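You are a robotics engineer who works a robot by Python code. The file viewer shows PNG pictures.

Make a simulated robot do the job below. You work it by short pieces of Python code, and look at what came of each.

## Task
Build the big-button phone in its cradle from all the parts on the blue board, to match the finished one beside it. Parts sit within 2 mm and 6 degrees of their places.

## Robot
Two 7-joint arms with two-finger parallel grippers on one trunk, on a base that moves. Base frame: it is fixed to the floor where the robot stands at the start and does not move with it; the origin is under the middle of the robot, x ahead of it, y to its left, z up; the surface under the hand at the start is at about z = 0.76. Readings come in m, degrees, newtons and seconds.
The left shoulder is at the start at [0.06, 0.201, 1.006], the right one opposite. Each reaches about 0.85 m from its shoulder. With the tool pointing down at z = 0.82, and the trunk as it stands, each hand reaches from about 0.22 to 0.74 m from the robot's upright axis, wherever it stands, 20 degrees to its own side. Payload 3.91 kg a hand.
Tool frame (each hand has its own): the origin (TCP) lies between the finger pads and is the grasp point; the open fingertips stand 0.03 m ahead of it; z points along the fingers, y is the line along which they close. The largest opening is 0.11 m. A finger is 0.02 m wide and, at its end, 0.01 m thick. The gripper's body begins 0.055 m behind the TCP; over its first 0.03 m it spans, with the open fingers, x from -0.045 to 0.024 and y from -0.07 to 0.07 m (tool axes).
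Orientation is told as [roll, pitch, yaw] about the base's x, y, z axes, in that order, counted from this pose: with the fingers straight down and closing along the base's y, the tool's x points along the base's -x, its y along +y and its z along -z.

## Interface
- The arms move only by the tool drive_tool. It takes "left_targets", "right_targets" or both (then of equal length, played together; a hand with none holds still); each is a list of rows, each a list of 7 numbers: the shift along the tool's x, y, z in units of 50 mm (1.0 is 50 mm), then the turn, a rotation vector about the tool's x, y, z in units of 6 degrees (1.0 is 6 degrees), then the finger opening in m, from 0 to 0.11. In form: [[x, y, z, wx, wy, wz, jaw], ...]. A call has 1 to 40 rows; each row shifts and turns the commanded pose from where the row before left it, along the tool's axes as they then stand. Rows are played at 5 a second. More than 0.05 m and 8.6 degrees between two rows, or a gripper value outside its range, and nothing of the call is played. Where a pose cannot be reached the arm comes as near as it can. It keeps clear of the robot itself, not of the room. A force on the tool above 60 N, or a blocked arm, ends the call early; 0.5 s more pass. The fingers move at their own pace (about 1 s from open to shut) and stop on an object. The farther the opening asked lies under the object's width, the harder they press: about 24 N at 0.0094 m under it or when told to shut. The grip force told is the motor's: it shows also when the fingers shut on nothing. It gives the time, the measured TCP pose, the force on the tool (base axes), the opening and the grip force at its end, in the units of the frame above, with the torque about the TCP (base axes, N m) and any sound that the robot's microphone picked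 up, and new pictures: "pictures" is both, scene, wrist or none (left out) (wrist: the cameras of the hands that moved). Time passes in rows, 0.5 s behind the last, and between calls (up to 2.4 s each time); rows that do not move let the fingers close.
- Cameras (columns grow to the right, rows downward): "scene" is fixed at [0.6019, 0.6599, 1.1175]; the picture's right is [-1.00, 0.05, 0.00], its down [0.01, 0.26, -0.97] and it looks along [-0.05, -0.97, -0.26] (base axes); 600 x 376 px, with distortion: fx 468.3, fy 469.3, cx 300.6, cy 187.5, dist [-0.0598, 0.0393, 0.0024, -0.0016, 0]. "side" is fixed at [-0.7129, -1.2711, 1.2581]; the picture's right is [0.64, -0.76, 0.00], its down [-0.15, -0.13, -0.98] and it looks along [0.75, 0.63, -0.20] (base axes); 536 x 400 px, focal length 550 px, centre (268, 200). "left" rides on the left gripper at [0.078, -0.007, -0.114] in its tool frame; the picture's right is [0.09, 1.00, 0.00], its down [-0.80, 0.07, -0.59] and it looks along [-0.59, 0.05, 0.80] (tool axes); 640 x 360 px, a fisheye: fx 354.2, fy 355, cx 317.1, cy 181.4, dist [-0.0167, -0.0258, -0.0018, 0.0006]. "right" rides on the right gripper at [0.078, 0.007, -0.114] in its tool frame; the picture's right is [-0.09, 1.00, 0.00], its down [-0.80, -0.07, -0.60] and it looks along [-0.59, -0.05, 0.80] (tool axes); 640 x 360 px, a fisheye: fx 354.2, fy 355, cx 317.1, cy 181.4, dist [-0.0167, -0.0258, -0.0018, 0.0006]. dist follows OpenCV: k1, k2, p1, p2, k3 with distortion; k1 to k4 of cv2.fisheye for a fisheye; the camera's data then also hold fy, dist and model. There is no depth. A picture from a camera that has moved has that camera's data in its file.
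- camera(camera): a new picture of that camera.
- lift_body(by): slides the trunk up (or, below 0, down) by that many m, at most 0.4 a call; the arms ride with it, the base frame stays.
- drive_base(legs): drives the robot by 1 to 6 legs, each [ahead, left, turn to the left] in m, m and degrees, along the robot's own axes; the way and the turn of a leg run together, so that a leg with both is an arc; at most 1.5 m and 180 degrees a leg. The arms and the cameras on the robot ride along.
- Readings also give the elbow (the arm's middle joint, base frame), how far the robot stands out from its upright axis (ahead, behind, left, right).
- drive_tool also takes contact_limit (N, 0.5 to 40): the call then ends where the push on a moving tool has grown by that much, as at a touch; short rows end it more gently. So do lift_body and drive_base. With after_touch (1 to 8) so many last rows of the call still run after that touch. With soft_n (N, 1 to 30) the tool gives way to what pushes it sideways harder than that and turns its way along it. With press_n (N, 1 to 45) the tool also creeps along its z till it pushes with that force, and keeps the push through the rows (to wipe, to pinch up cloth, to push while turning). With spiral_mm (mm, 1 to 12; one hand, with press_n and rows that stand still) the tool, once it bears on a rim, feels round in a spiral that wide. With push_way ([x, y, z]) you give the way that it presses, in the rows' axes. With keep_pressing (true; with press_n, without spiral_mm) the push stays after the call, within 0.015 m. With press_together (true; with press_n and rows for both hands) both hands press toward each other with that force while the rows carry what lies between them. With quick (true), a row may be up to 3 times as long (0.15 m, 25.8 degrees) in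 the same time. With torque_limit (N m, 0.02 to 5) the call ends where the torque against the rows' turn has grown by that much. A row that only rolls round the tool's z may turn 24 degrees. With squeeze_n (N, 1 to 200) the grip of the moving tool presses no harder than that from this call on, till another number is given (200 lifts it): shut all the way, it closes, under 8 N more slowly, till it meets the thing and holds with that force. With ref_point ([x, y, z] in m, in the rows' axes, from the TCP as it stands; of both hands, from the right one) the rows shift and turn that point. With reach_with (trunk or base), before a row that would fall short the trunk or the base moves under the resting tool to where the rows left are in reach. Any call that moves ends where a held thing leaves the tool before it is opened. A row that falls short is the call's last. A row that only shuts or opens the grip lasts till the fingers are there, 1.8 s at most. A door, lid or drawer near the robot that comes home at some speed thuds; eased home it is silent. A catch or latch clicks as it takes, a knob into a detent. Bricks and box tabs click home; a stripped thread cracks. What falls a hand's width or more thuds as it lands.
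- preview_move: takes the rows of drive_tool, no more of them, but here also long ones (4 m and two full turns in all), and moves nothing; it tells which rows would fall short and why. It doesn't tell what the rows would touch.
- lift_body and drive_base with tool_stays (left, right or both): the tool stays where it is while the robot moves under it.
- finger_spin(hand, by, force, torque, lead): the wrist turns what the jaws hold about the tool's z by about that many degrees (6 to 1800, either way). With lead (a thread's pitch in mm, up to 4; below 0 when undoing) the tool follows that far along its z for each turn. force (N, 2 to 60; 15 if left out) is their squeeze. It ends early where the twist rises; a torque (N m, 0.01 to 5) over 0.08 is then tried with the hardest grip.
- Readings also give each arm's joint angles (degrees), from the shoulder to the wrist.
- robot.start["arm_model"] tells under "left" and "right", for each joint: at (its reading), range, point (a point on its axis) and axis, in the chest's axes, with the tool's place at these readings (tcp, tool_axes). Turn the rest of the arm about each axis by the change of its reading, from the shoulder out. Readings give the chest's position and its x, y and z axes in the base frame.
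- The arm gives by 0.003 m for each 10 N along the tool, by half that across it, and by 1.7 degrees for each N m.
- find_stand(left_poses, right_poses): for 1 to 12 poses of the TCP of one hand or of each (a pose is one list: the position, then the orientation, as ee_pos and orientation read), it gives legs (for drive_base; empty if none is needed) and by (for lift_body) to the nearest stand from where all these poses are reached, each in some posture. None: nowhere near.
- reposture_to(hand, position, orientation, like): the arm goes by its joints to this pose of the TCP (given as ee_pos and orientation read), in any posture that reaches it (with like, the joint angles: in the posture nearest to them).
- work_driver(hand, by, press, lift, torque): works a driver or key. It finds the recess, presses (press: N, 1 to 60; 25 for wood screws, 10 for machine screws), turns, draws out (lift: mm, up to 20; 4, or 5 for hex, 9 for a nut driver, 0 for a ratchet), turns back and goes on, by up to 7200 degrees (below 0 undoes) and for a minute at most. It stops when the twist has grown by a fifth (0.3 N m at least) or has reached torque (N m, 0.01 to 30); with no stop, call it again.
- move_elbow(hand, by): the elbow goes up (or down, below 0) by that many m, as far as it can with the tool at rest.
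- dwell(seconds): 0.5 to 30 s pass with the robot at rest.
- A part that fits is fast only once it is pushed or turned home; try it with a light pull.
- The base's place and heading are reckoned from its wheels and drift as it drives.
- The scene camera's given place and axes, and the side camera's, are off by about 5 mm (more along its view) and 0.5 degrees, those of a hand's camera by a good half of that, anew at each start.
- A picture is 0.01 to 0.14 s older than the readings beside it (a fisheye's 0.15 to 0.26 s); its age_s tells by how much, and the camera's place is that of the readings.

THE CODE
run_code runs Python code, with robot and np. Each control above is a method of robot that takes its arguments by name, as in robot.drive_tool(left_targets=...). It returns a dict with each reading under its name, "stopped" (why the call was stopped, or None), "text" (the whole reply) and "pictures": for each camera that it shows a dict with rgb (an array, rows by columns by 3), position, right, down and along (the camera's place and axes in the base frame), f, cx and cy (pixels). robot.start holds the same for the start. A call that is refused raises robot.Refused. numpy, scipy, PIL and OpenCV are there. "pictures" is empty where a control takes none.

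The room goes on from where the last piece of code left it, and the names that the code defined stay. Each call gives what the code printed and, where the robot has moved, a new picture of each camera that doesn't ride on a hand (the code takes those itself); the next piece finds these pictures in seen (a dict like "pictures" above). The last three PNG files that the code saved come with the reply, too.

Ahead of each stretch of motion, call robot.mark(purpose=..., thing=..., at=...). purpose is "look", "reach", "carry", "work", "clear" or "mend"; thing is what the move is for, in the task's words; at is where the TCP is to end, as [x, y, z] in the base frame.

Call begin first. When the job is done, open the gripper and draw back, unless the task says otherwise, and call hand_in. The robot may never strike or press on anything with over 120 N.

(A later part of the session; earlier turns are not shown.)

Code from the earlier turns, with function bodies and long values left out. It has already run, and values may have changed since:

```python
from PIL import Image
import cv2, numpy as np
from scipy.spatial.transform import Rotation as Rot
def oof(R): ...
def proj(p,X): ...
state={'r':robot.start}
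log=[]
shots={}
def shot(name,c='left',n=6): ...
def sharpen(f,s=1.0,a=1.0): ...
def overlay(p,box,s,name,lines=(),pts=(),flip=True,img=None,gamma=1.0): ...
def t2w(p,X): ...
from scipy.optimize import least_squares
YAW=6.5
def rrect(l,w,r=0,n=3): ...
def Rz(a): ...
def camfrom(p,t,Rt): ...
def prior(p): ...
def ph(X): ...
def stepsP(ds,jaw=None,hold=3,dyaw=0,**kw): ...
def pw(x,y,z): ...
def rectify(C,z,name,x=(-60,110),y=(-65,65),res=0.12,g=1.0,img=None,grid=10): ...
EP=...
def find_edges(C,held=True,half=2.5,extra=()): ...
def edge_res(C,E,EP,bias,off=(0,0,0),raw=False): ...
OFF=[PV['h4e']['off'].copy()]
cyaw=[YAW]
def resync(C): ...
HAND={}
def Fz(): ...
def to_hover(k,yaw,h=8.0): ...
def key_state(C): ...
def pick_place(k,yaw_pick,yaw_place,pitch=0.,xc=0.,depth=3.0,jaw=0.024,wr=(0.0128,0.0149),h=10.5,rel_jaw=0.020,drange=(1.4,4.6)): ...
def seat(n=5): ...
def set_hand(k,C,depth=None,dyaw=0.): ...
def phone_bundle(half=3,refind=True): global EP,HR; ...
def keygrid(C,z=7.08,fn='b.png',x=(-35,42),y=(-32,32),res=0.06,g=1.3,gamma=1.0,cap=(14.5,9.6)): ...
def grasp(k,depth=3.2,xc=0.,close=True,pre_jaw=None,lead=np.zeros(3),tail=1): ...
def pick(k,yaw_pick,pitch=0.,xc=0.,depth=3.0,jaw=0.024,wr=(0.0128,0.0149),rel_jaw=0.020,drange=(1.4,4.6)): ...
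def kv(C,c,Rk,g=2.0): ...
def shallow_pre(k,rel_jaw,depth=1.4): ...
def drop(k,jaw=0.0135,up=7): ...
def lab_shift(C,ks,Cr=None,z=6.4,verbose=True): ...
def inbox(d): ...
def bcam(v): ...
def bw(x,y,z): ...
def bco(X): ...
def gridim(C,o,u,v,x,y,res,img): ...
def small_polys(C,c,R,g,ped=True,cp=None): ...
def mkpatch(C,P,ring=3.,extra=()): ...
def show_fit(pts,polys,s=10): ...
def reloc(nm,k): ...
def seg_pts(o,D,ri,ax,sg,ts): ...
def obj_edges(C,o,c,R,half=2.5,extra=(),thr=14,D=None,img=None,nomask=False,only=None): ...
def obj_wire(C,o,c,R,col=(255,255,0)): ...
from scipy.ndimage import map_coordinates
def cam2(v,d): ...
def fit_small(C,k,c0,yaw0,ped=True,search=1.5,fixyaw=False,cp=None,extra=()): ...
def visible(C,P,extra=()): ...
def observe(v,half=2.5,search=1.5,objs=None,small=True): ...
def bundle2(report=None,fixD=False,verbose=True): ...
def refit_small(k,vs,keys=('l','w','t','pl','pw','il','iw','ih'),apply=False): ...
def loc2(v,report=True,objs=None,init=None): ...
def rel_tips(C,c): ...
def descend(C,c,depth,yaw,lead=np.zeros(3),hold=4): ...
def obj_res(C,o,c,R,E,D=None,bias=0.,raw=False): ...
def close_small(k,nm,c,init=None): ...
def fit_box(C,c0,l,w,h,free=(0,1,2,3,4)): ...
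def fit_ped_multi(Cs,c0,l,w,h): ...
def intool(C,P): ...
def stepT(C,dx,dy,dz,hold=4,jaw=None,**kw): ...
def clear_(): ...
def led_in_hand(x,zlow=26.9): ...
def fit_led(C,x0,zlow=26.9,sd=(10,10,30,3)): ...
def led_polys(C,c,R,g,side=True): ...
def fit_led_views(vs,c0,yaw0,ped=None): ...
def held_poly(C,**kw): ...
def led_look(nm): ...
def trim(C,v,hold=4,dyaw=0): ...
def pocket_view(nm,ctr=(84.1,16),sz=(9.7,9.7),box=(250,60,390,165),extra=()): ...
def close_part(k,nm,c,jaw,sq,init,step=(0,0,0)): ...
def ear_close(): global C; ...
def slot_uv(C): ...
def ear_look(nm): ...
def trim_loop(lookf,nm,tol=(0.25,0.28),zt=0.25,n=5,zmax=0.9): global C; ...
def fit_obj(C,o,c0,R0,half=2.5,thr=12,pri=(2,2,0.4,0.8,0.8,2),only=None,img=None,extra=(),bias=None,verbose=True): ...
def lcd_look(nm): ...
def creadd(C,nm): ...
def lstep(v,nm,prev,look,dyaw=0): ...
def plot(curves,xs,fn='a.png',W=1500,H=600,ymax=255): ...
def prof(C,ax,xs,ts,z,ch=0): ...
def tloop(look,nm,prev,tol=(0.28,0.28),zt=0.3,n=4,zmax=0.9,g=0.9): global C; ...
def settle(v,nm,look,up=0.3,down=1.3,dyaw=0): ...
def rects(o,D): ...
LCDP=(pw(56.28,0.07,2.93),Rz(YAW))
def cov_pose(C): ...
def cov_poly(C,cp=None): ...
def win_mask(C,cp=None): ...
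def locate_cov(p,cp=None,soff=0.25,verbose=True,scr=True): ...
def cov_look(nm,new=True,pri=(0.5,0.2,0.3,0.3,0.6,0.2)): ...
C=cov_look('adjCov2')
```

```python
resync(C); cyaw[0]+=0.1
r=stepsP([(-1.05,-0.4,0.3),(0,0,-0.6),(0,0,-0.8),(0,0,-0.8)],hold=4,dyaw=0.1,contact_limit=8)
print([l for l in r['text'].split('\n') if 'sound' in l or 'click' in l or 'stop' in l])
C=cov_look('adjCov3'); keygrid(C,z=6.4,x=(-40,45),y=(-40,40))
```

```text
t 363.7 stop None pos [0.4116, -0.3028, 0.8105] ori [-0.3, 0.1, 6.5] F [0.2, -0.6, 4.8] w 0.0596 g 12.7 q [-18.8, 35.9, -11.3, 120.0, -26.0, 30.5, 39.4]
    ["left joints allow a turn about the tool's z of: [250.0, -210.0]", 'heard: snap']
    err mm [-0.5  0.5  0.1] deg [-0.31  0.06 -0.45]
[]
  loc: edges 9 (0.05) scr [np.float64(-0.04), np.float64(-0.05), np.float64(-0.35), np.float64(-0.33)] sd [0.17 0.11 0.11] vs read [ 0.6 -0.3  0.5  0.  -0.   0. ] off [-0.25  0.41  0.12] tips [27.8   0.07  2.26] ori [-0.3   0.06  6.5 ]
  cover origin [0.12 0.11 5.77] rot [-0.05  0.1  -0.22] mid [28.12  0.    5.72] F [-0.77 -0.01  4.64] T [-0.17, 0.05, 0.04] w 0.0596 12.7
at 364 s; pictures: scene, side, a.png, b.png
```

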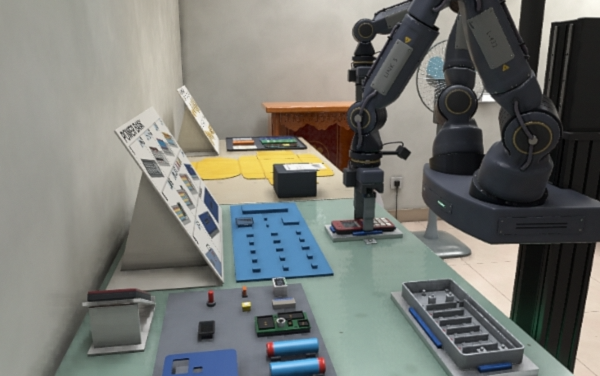

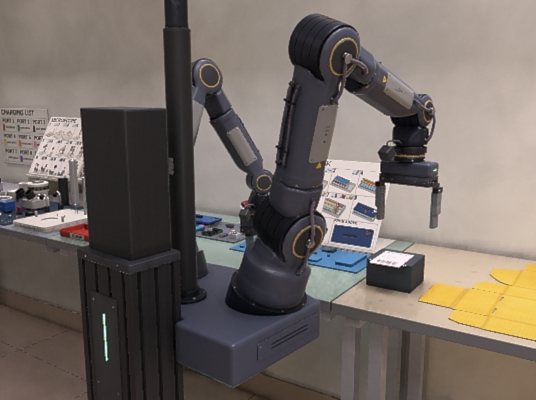

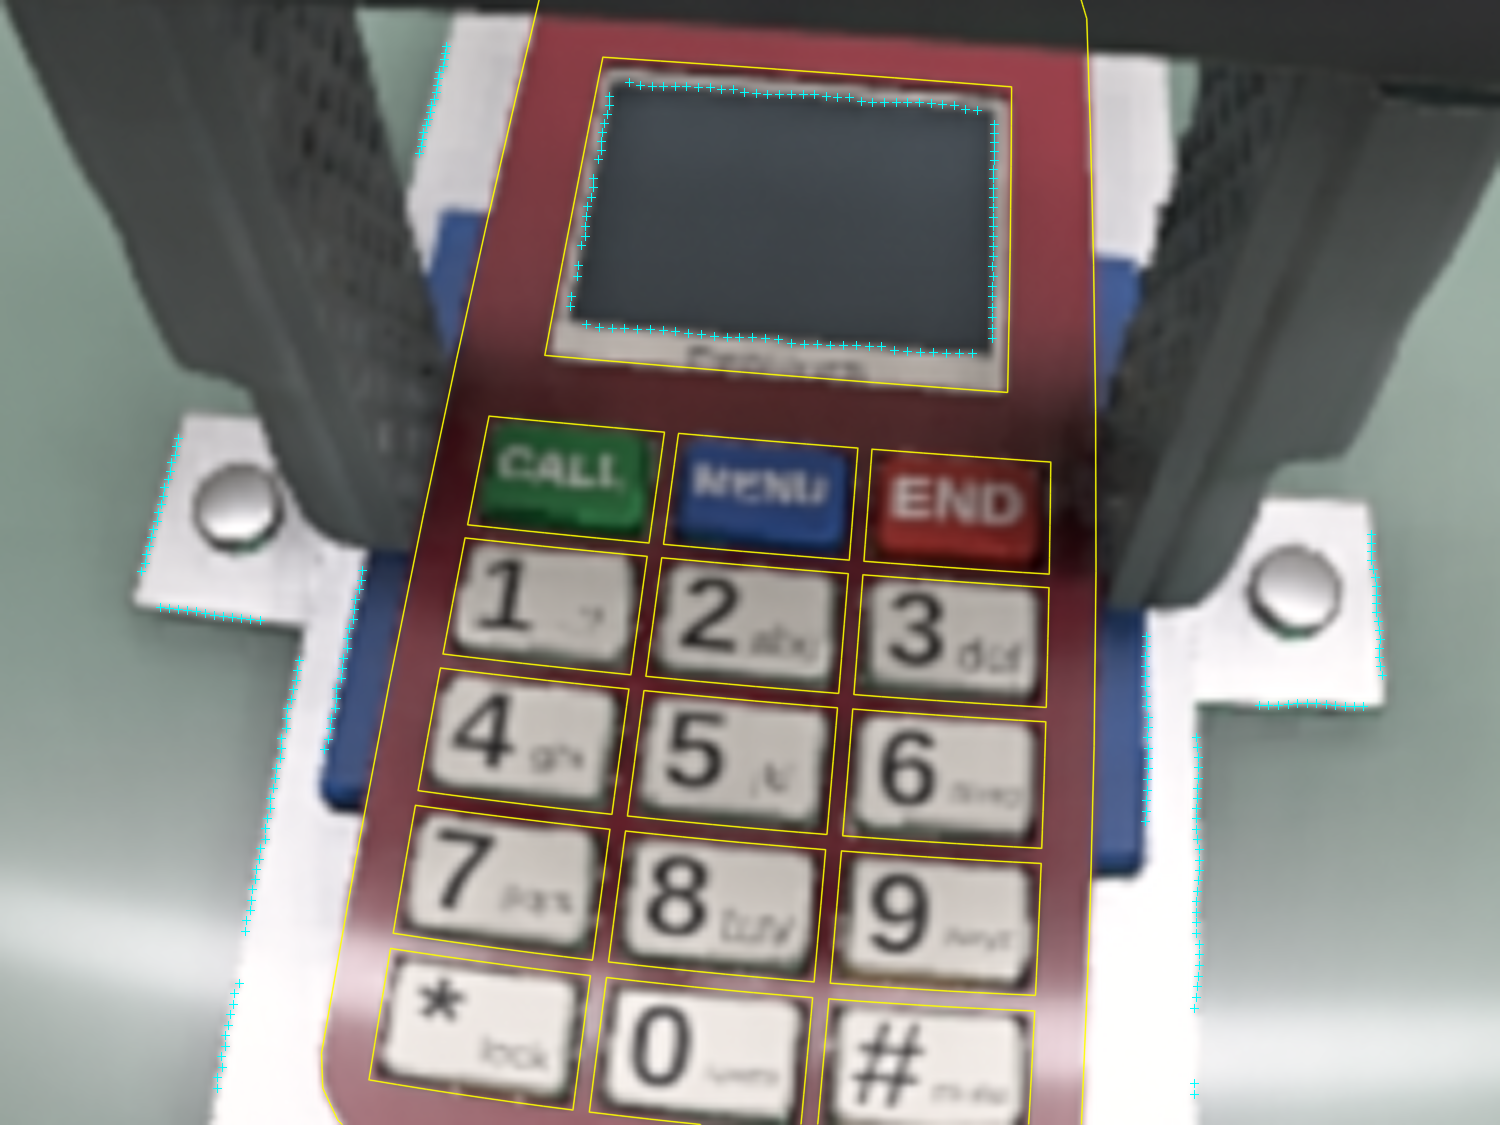

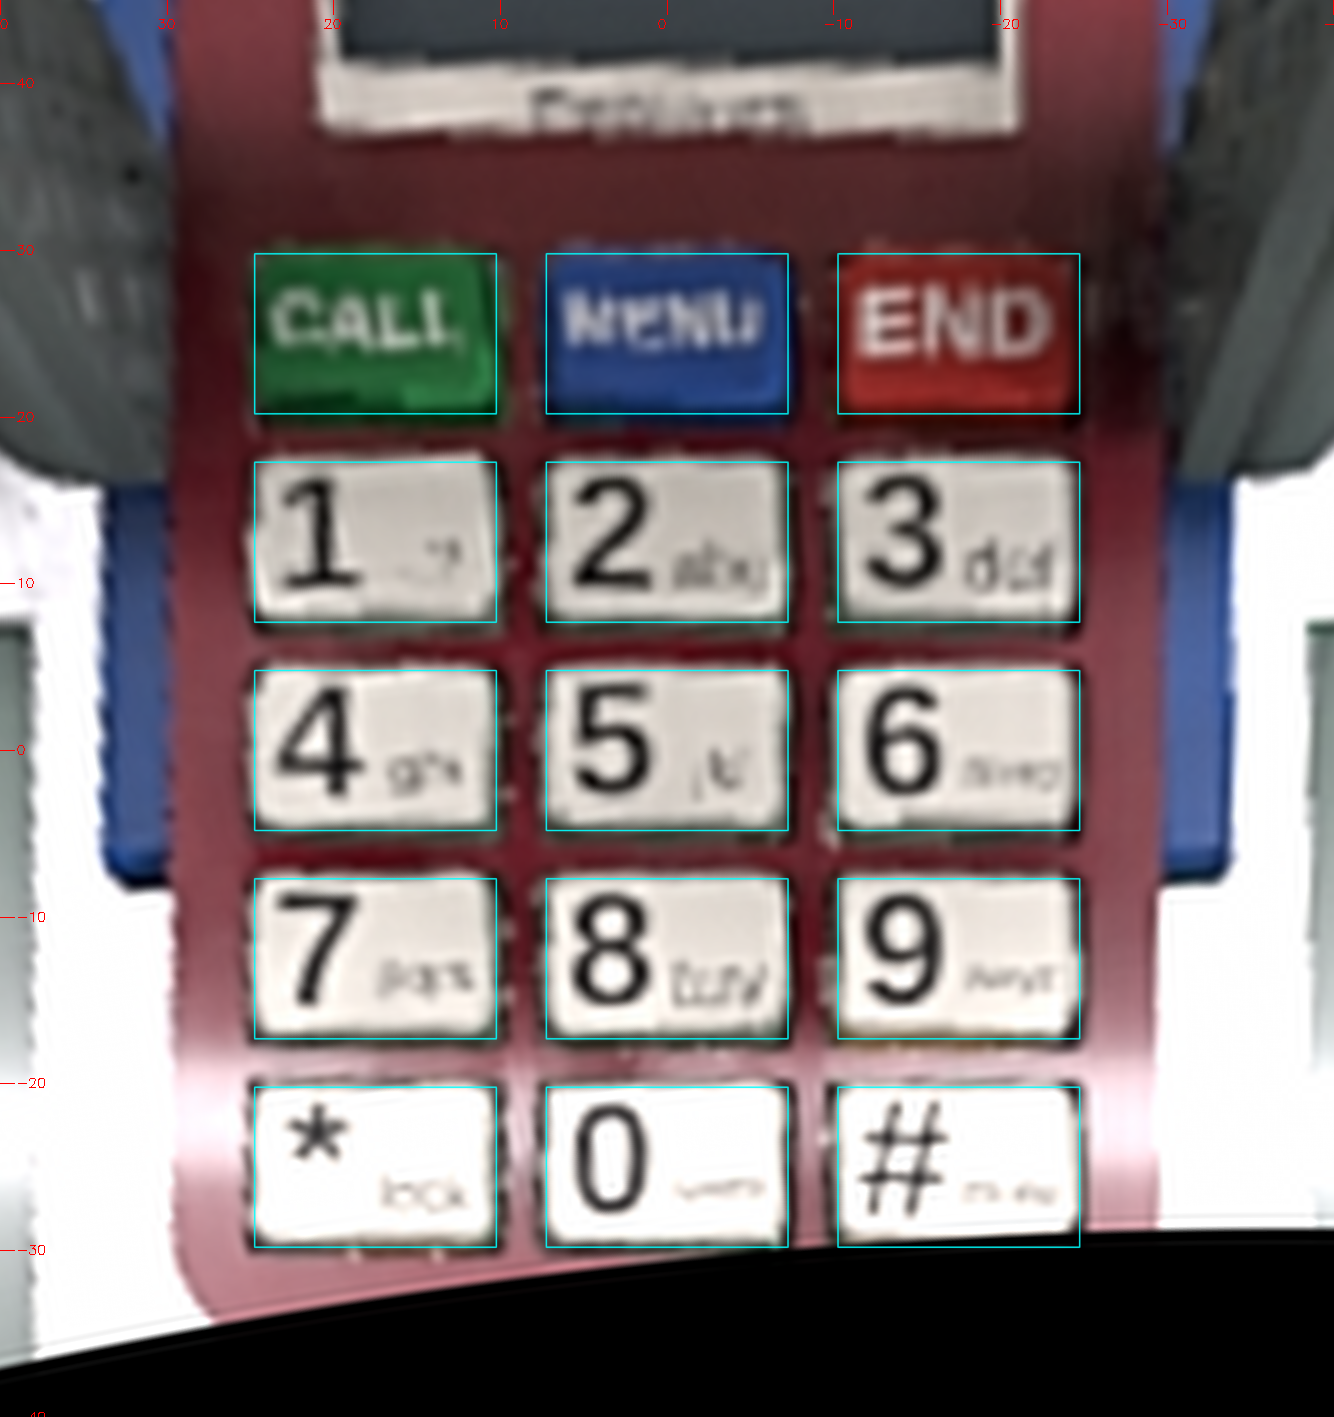

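```python
print([(i,[l for l in t.split('\n') if 'heard' in l]) for i,t in enumerate(log) if 'heard' in t], len(log))
print(log[-1])
def cov_fit(C,c0=None,R0=None,pri=(0.5,0.5,1.0,1.0,1.0,0.5),img=None):
    if c0 is None: c0,R0=cov_pose(C)
    f=C['f32']; g=np.clip((f[...,0]-0.5*(f[...,1]+f[...,2]))*2.5,0,255) if img is None else img
    c,R=fit_obj(C,'cover',c0,R0,half=2.0,thr=9,pri=pri,img=g)
    print('  cover fit',ph(c).round(2),'rot',Rot.from_matrix(Rz(-YAW)@R).as_rotvec(degrees=True).round(2),'mid',ph(c+R@[0.028,0,0]).round(2),'in tool',intool(C,c).round(2)); return c,R
for v in ['adjCov1','adjCov2','adjCov3']:
    Cx=locate_cov(shots[v],verbose=False); cov_fit(Cx)
```

```text
[(187, ['heard: snap'])] 188
clock: 363.7
left_ee_pos: [0.4116, -0.3028, 0.8105]
left_orientation: [-0.3, 0.1, 6.5]
left_contact_force: [0.2, -0.6, 4.8]
left_mean force: [-0.77, -0.01, 4.64]
left_torque: [-0.17, 0.05, 0.04]
left_width: 0.0596
left_grip_force: 12.7
left_joint angles: [-18.8, 35.9, -11.3, 120.0, -26.0, 30.5, 39.4]
left_elbow: [0.2779, -0.2143, 1.2849]
right_ee_pos: [0.3353, -0.7726, 1.0125]
right_orientation: [0.1, 0.1, -0.4]
right_contact_force: [0.3, -0.5, 0.8]
right_mean force: [-0.09, 0.17, -0.12]
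right_torque: [-0.02, -0.02, 0.03]
right_width: 0.1103
right_grip_force: 0.0
right_joint angles: [13.3, -8.2, 3.4, 115.7, -20.5, 70.1, -3.3]
right_elbow: [0.0414, -0.7539, 1.3225]
left joints allow a turn about the tool's z of: [250.0, -210.0]
trunk travel left (down, up): [-0.449, 0.141]
robot x, y, heading: [0.0331, -0.4462, -0.2]
stands out: [0.439, 0.287, 0.295, 0.393]
chest position: [0.0301, -0.4483, 1.0061]
chest axes: [[1.0, -0.0048, -0.0011], [0.0048, 1.0, 0.0005], [0.0011, -0.0005, 1.0]]
heard: snap
  fit cover edges 61 rms 0.28 x [ 0.07  0.03 -0.93 -0.03 -0.11 -0.05] sd [0.09 0.04 0.26 0.39 0.22 0.08]
  cover fit [-0.23 -0.67  8.34] rot [ 0.2  -0.07 -0.23] mid [27.77 -0.78  8.38] in tool [[27.61  0.06 27.44]]
  fit cover edges 60 rms 0.35 x [-0.09 -0.07 -0.63  0.08 -0.31  0.04] sd [0.09 0.04 0.27 0.39 0.23 0.08]
  cover fit [0.88 0.41 6.21] rot [ 0.38 -0.29 -0.14] mid [28.88  0.34  6.34] in tool [[27.78 -0.05 27.15]]
  fit cover edges 57 rms 0.49 x [-0.03 -0.04 -0.21 -0.05  0.01  0.03] sd [0.1  0.04 0.29 0.4  0.24 0.08]
  cover fit [0.09 0.07 5.56] rot [-0.1   0.1  -0.18] mid [28.09 -0.02  5.5 ] in tool [[27.71 -0.01 26.73]]
at 364 s; pictures: none, as the robot has not moved
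```

```python
robot.mark(purpose='work',thing='red front cover',at=list(pw(27.8,0,5.3+30)))
resync(C)
r=stepsP([(0,0,1.2,0.065),(0,0,0.3,0.065),(0,0,3.0,0.065),(0,0,3.0,0.065),(0,0,0,0.053),(0,0,0,0.053)],hold=3)
HAND['k']=None
CP=(pw(0.1,0.05,5.4),Rz(YAW-0.1))
C=locate_cov(shot('relCov',n=12),cp=CP); HAND['last']=C
c,R=fit_obj(C,'cover',*CP,half=2.0,thr=9,pri=(0.5,0.5,1,1,1,0.5)); print(ph(c).round(2),Rot.from_matrix(Rz(-YAW)@R).as_rotvec(degrees=True).round(2))
overlay(C,(170,0,470,225),5,'a.png',img=C['f32']*1.1,gamma=0.9)
```

```text
t 366.5 stop None pos [0.4108, -0.3038, 0.8153] ori [-0.3, 0.3, 7.0] F [1.2, -0.9, 0.0] w 0.0536 g 0.0 q [-19.1, 35.0, -11.1, 120.0, -25.5, 31.7, 39.5]
    ["left joints allow a turn about the tool's z of: [250.0, -210.0]"]
    err mm [-1.5 -0.5 -3.4] deg [-0.33  0.26  0.05]
  loc: edges 9 (0.06) scr [np.float64(-0.06), np.float64(-0.05), np.float64(-0.26), np.float64(-0.25)] sd [0.17 0.12 0.11] vs read [ 0.7 -0.6  1.2 -0.  -0.  -0. ] off [-0.2   0.4   0.15] tips [27.03 -0.66  7.62] ori [-0.3   0.22  6.99]
  fit cover edges 34 rms 0.75 x [-2.11 -0.1   0.75 -1.46 -1.88 -0.86] sd [0.15 0.08 0.44 0.69 0.32 0.14]
[-2.01 -0.05  6.15] [-1.46 -1.88 -0.96]
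at 367 s; pictures: scene, side, a.png
```

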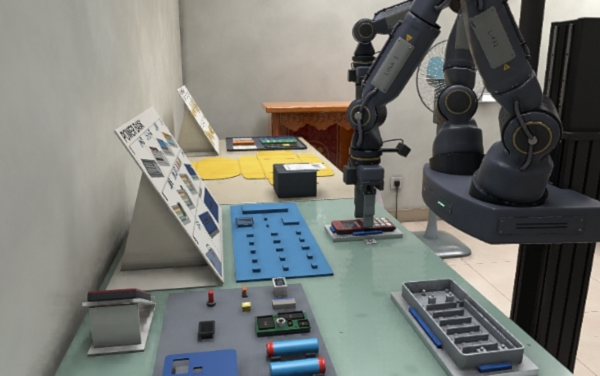

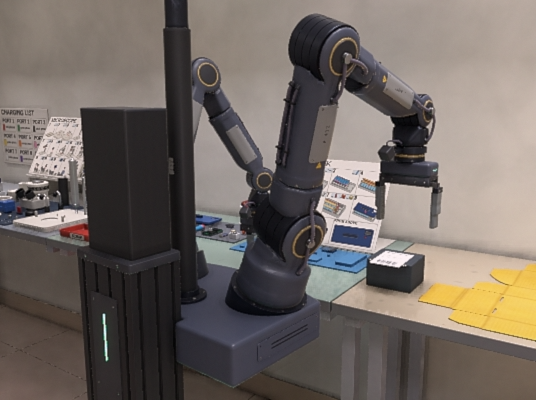

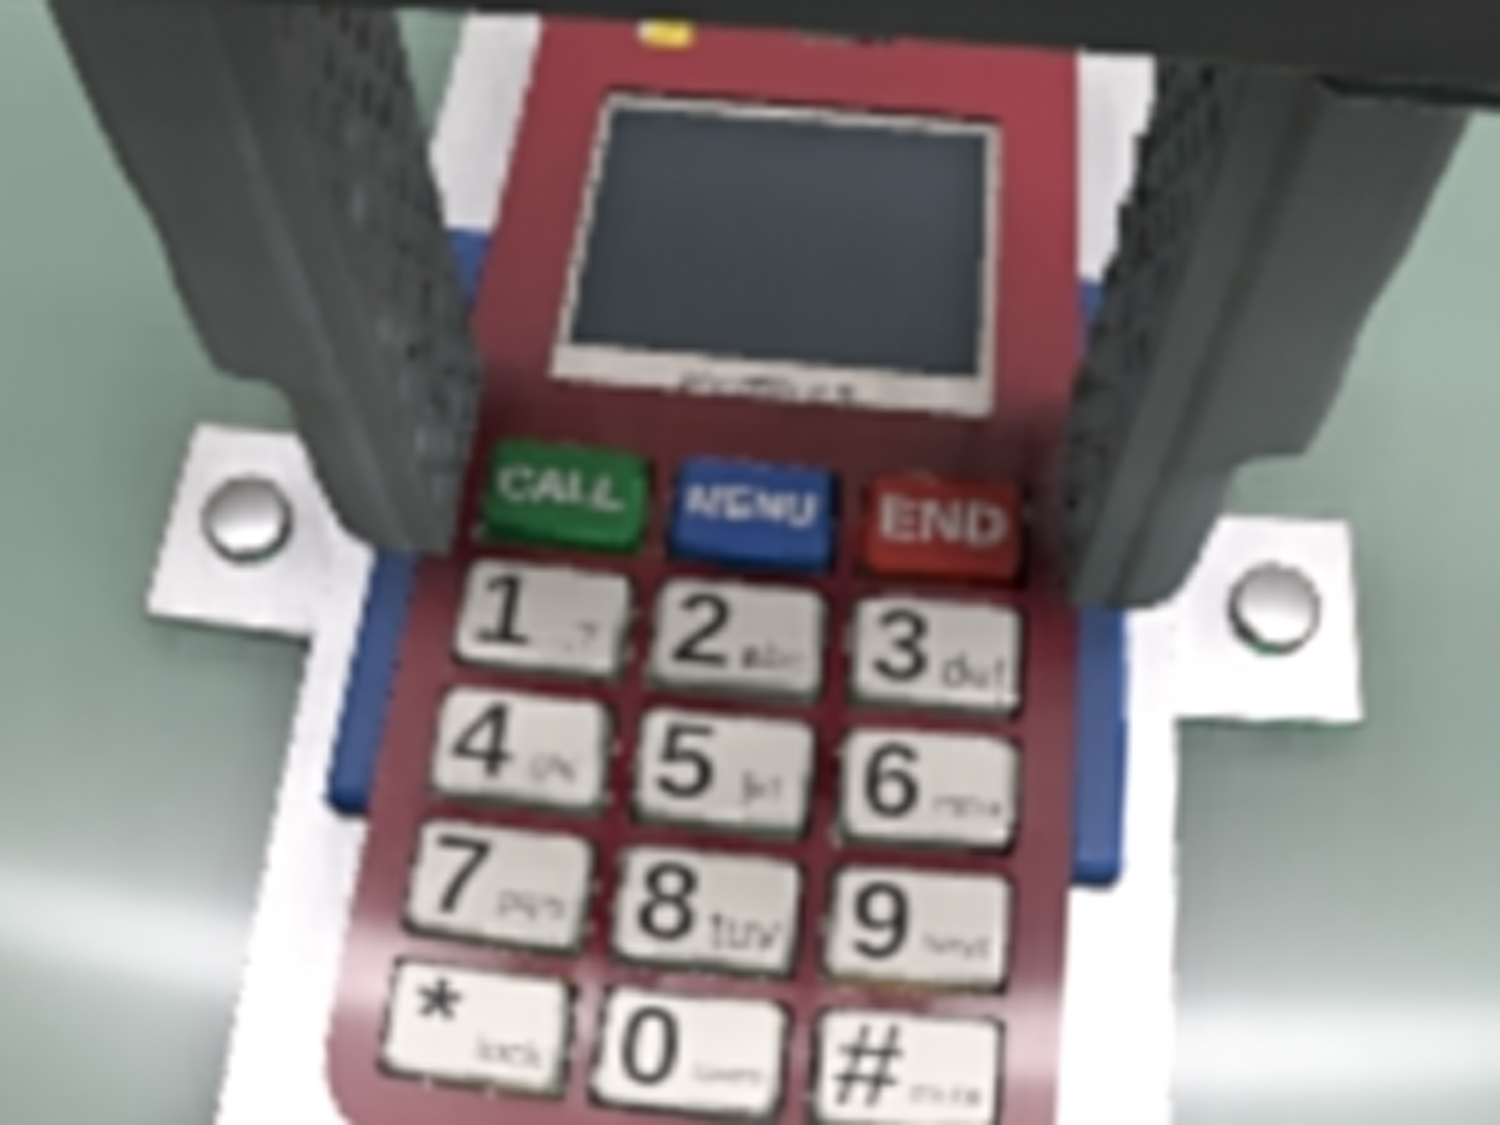

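```python
resync(C); cyaw[0]-=0.35
r=stepsP([(0.5,0.55,-0.8),(0,0,-1.6),(0,0,-1.6),(0,0,-1.6),(0,0,-1.6),(0,0,-1.2)],hold=4,dyaw=-0.35,contact_limit=22)
C=locate_cov(shot('prCov',n=12),cp=CP); HAND['last']=C; print(Fz(),state['r']['left_torque'])
overlay(C,(170,0,470,225),5,'a.png',img=C['f32']*1.1,gamma=0.9)
Ca=locate_cov(shots['relCov'],cp=CP,verbose=False)
ims=[rectify(X,4.6,None,x=(-32,90),y=(-36,36),res=0.09,img=sharpen(X['f32'],1,.8),g=1.2) for X in (Ca,C)]
Image.fromarray(np.hstack(ims)).save('b.png')
```

```text
t 368.7 stop None pos [0.412, -0.3028, 0.8129] ori [-0.1, -0.1, 6.5] F [-1.3, 1.8, 11.4] w 0.0536 g 0.8 q [-19.1, 35.4, -11.5, 120.2, -26.1, 30.7, 39.5]
    ["left joints allow a turn about the tool's z of: [250.0, -210.0]"]
    err mm [-0.   0.7  4.8] deg [-0.09 -0.11 -0.1 ]
  loc: edges 9 (0.03) scr [np.float64(-0.08), np.float64(-0.04), np.float64(-0.22), np.float64(-0.22)] sd [0.17 0.11 0.11] vs read [-0.2 -0.3  0.3 -0.  -0.   0. ] off [-0.12  0.4   0.12] tips [27.68  0.94  4.63] ori [-0.12 -0.17  6.48]
[ 0.06  1.04 11.05] [0.13, 0.08, -0.01]
at 369 s; pictures: scene, side, a.png, b.png
```

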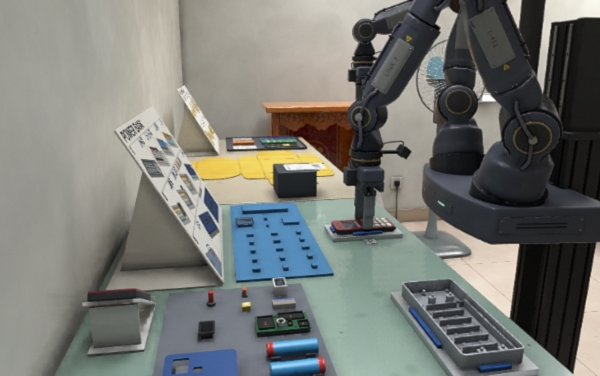

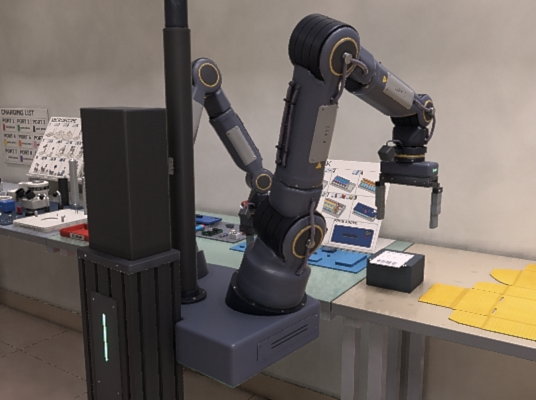

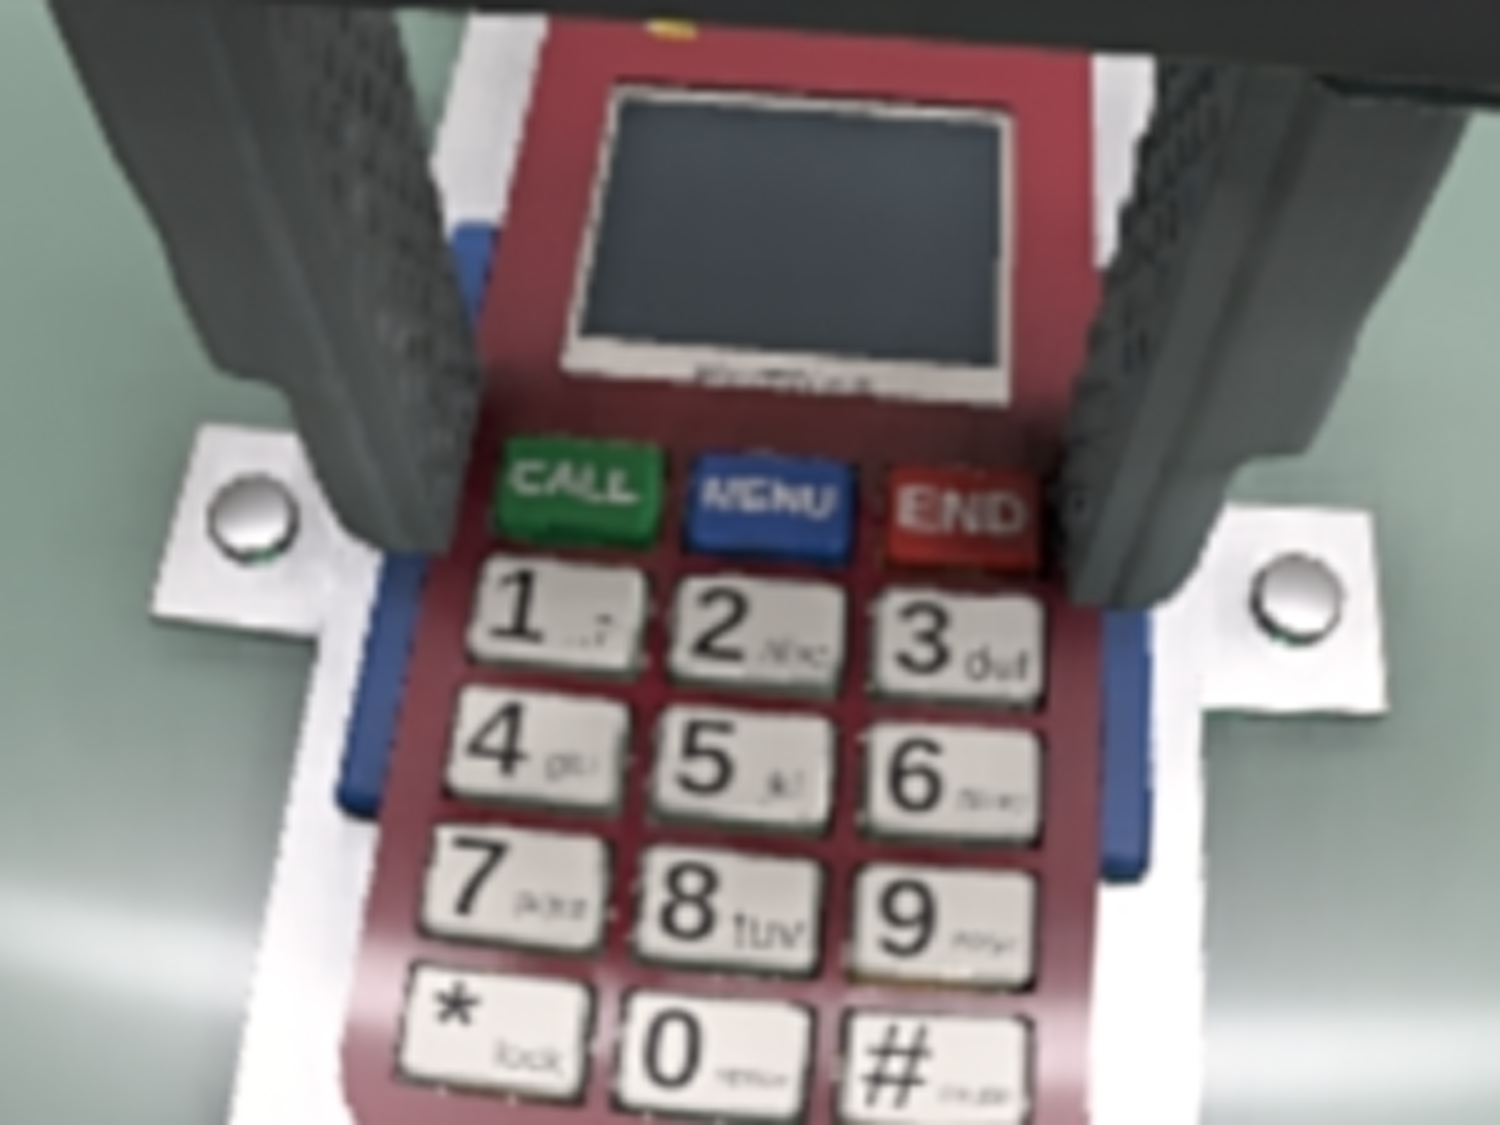

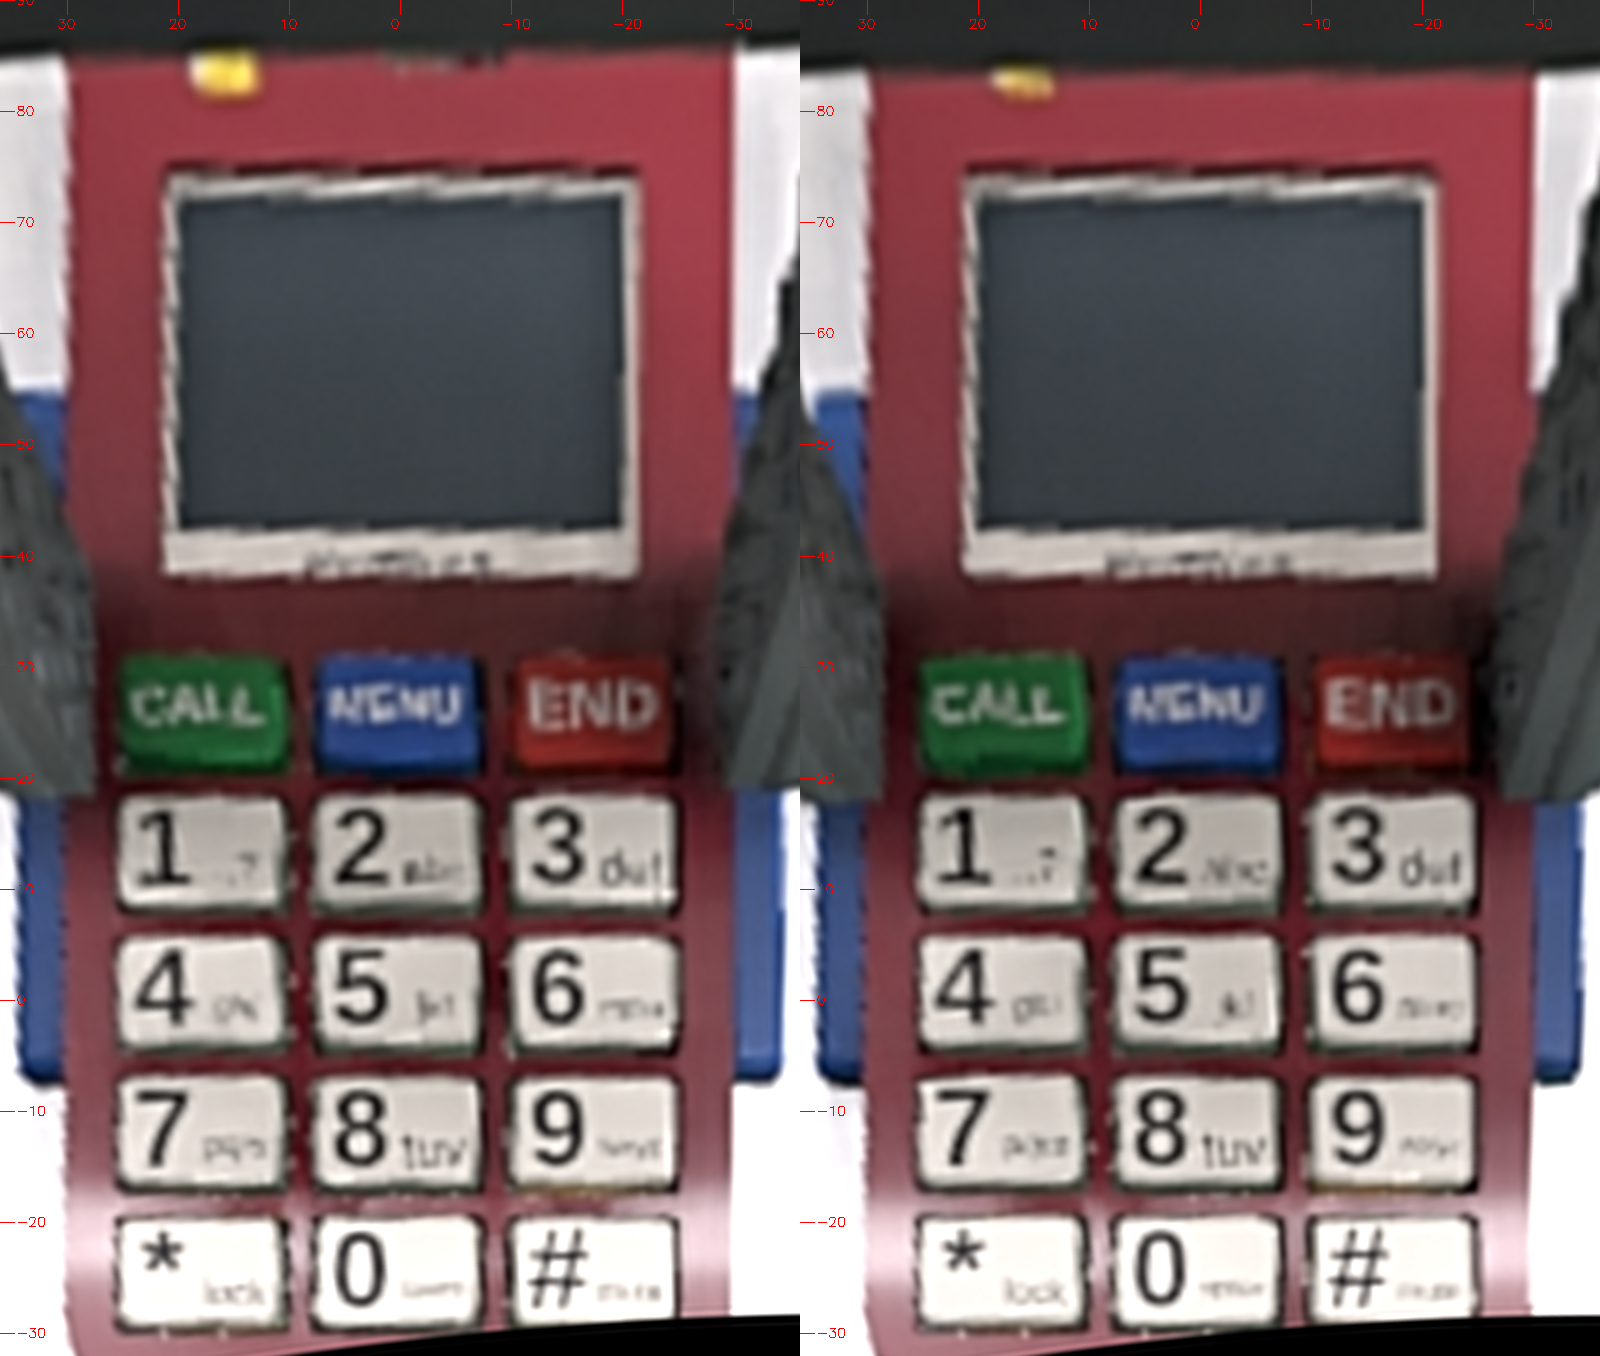

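```python
def prof2(C,c,R,ax,xs,ts,ch):
    A,B=np.meshgrid(xs,ts,indexing='ij'); P=np.zeros((A.size,3)); P[:,ax]=A.ravel(); P[:,1-ax]=B.ravel()
    f=C['f32']; g=f[...,ch] if ch<3 else f.mean(2)
    uv=proj(C,c+P@R.T*1e-3); return map_coordinates(g,[uv[:,1],uv[:,0]],order=3).reshape(A.shape).mean(1)
C3=locate_cov(shots['adjCov3'],verbose=False); C2_=locate_cov(shots['adjCov2'],verbose=False); C1_=locate_cov(shots['adjCov1'],verbose=False)
S=[('held3',C3,*cov_pose(C3)),('held2',C2_,*cov_pose(C2_)),('rel z5',Ca,pw(0,0,5),Rz(YAW)),('pr z5',C,pw(0,0,5),Rz(YAW))]
xs=np.arange(30,45,0.05); xf=np.arange(69,84,0.05); ys=np.arange(-36,36,0.05)
a=plot([(n,prof2(X,c,R,0,xs,np.r_[np.arange(-19,-10,0.5),np.arange(10,19,0.5)],1)) for n,X,c,R in S],xs,None,H=350)
b=plot([(n,prof2(X,c,R,0,xf,np.arange(-19,10,0.5),0)) for n,X,c,R in S],xf,None,H=350)
c_=plot([(n,prof2(X,c,R,1,ys,np.arange(-25,-10,0.5),1)) for n,X,c,R in S],ys,None,H=350)
d_=plot([(n,prof2(X,c,R,1,ys,np.arange(64,72,0.5),1)) for n,X,c,R in S],ys,None,H=350)
Image.fromarray(np.vstack([a,b,c_,d_])).save('a.png')
def edge_at(v,xs,lo,hi,sg):
    d=np.gradient(v)*sg; m=(xs>lo)&(xs<hi); i=np.where(m)[0][d[m].argmax()]; w=np.maximum(d-0.5*d[i],0)*(np.abs(xs-xs[i])<0.9); return (w@xs)/w.sum()
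for n,X,c,R in S:
    e1=edge_at(prof2(X,c,R,0,xs,np.r_[np.arange(-19,-10,0.5),np.arange(10,19,0.5)],1),xs,36,40,1); e2=edge_at(prof2(X,c,R,0,xf,np.arange(-19,10,0.5),0),xf,73.8,77,1)
    v=prof2(X,c,R,1,ys,np.arange(-25,-10,0.5),1); w=prof2(X,c,R,1,ys,np.arange(64,72,0.5),1)
    print(n,'win near %.2f far %.2f'%(e1,e2),'sides keypad end',edge_at(v,ys,-33,-28,-1).round(2),edge_at(v,ys,28,33,1).round(2),'display end',edge_at(w,ys,-33,-28,-1).round(2),edge_at(w,ys,28,33,1).round(2))
```

```text
held3 win near 37.49 far 74.45 sides keypad end -29.73 29.76 display end -29.88 29.83
held2 win near 37.56 far 74.11 sides keypad end -29.67 29.78 display end -29.92 29.87
rel z5 win near 38.03 far 75.18 sides keypad end -29.79 30.15 display end -29.87 29.85
pr z5 win near 38.02 far 75.10 sides keypad end -29.65 30.1 display end -29.82 29.82
at 369 s; pictures: a.png
```

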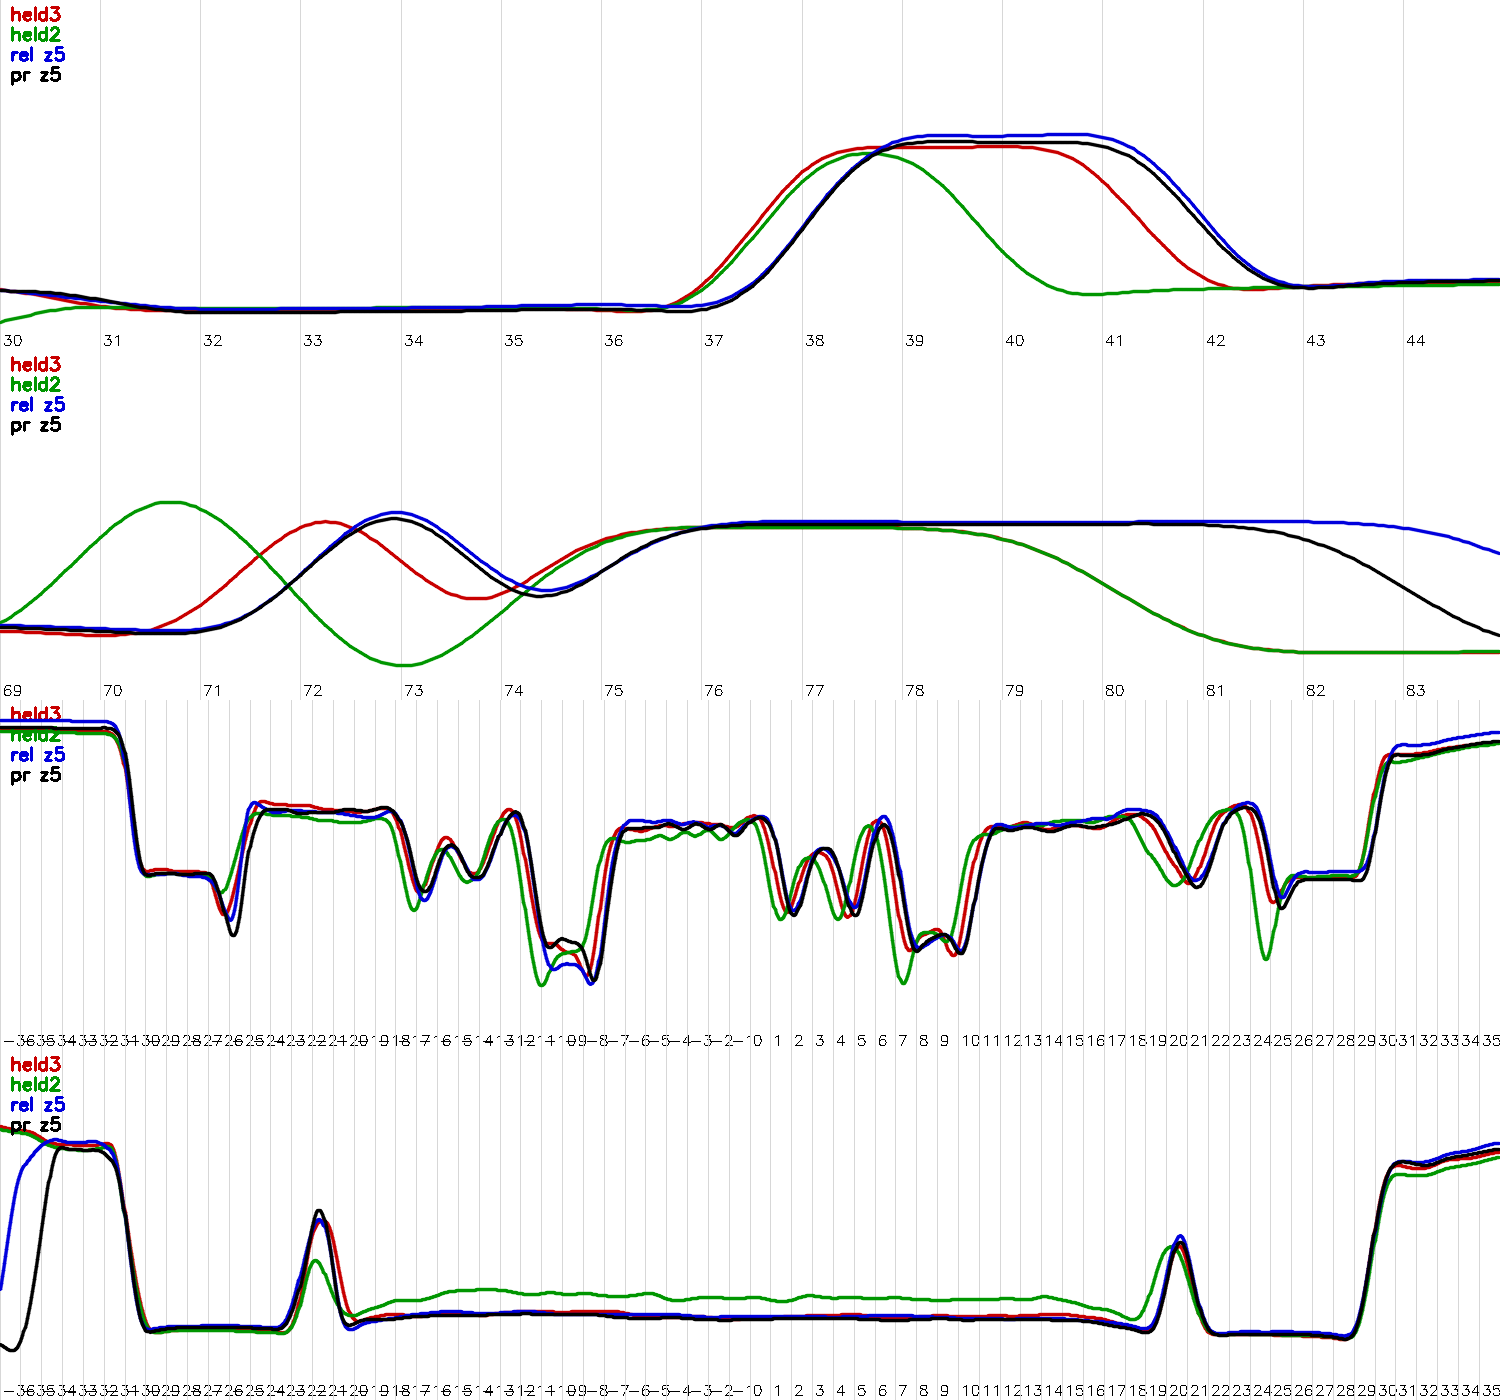

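```python
resync(C)
r=stepsP([(0,-0.2,-1.8),(0,0,-1.8),(0,0,-1.8)],hold=4,contact_limit=20)
C=locate_cov(shot('prCov2',n=12),cp=CP); HAND['last']=C; print(Fz(),state['r']['left_torque'])
X,c,R=C,pw(0,0,5),Rz(YAW)
v=prof2(X,c,R,0,xs,np.r_[np.arange(-19,-10,0.5),np.arange(10,19,0.5)],1); print('near',edge_at(v,xs,36,40,1),'screen',edge_at(v,xs,40,44,-1),'far',edge_at(prof2(X,c,R,0,xf,np.arange(-19,10,0.5),0),xf,73.8,77,1))
overlay(C,(170,0,470,225),5,'a.png',img=C['f32']*1.1,gamma=0.9)
```

```text
t 370.3 stop None pos [0.4122, -0.303, 0.8127] ori [0.0, 0.0, 6.5] F [-3.6, 3.5, 27.6] w 0.0536 g 0.4 q [-19.1, 35.7, -11.4, 119.8, -26.0, 31.1, 39.4]
    ["left joints allow a turn about the tool's z of: [250.0, -210.0]"]
    err mm [ 0.1 -0.3  4.6] deg [ 0.   0.  -0.1]
  loc: edges 9 (0.04) scr [np.float64(-0.07), np.float64(-0.03), np.float64(-0.26), np.float64(-0.22)] sd [0.17 0.12 0.11] vs read [ 0.2  0.3  0.6  0.  -0.1  0. ] off [-0.15  0.48  0.13] tips [27.7   0.89  4.45] ori [ 0.01 -0.07  6.52]
[-3.69  2.84 27.62] [0.09, 0.14, 0.01]
near 37.99667486260914 screen 41.91791555613739 far 75.04999381879566
at 370 s; pictures: scene, side, a.png
```

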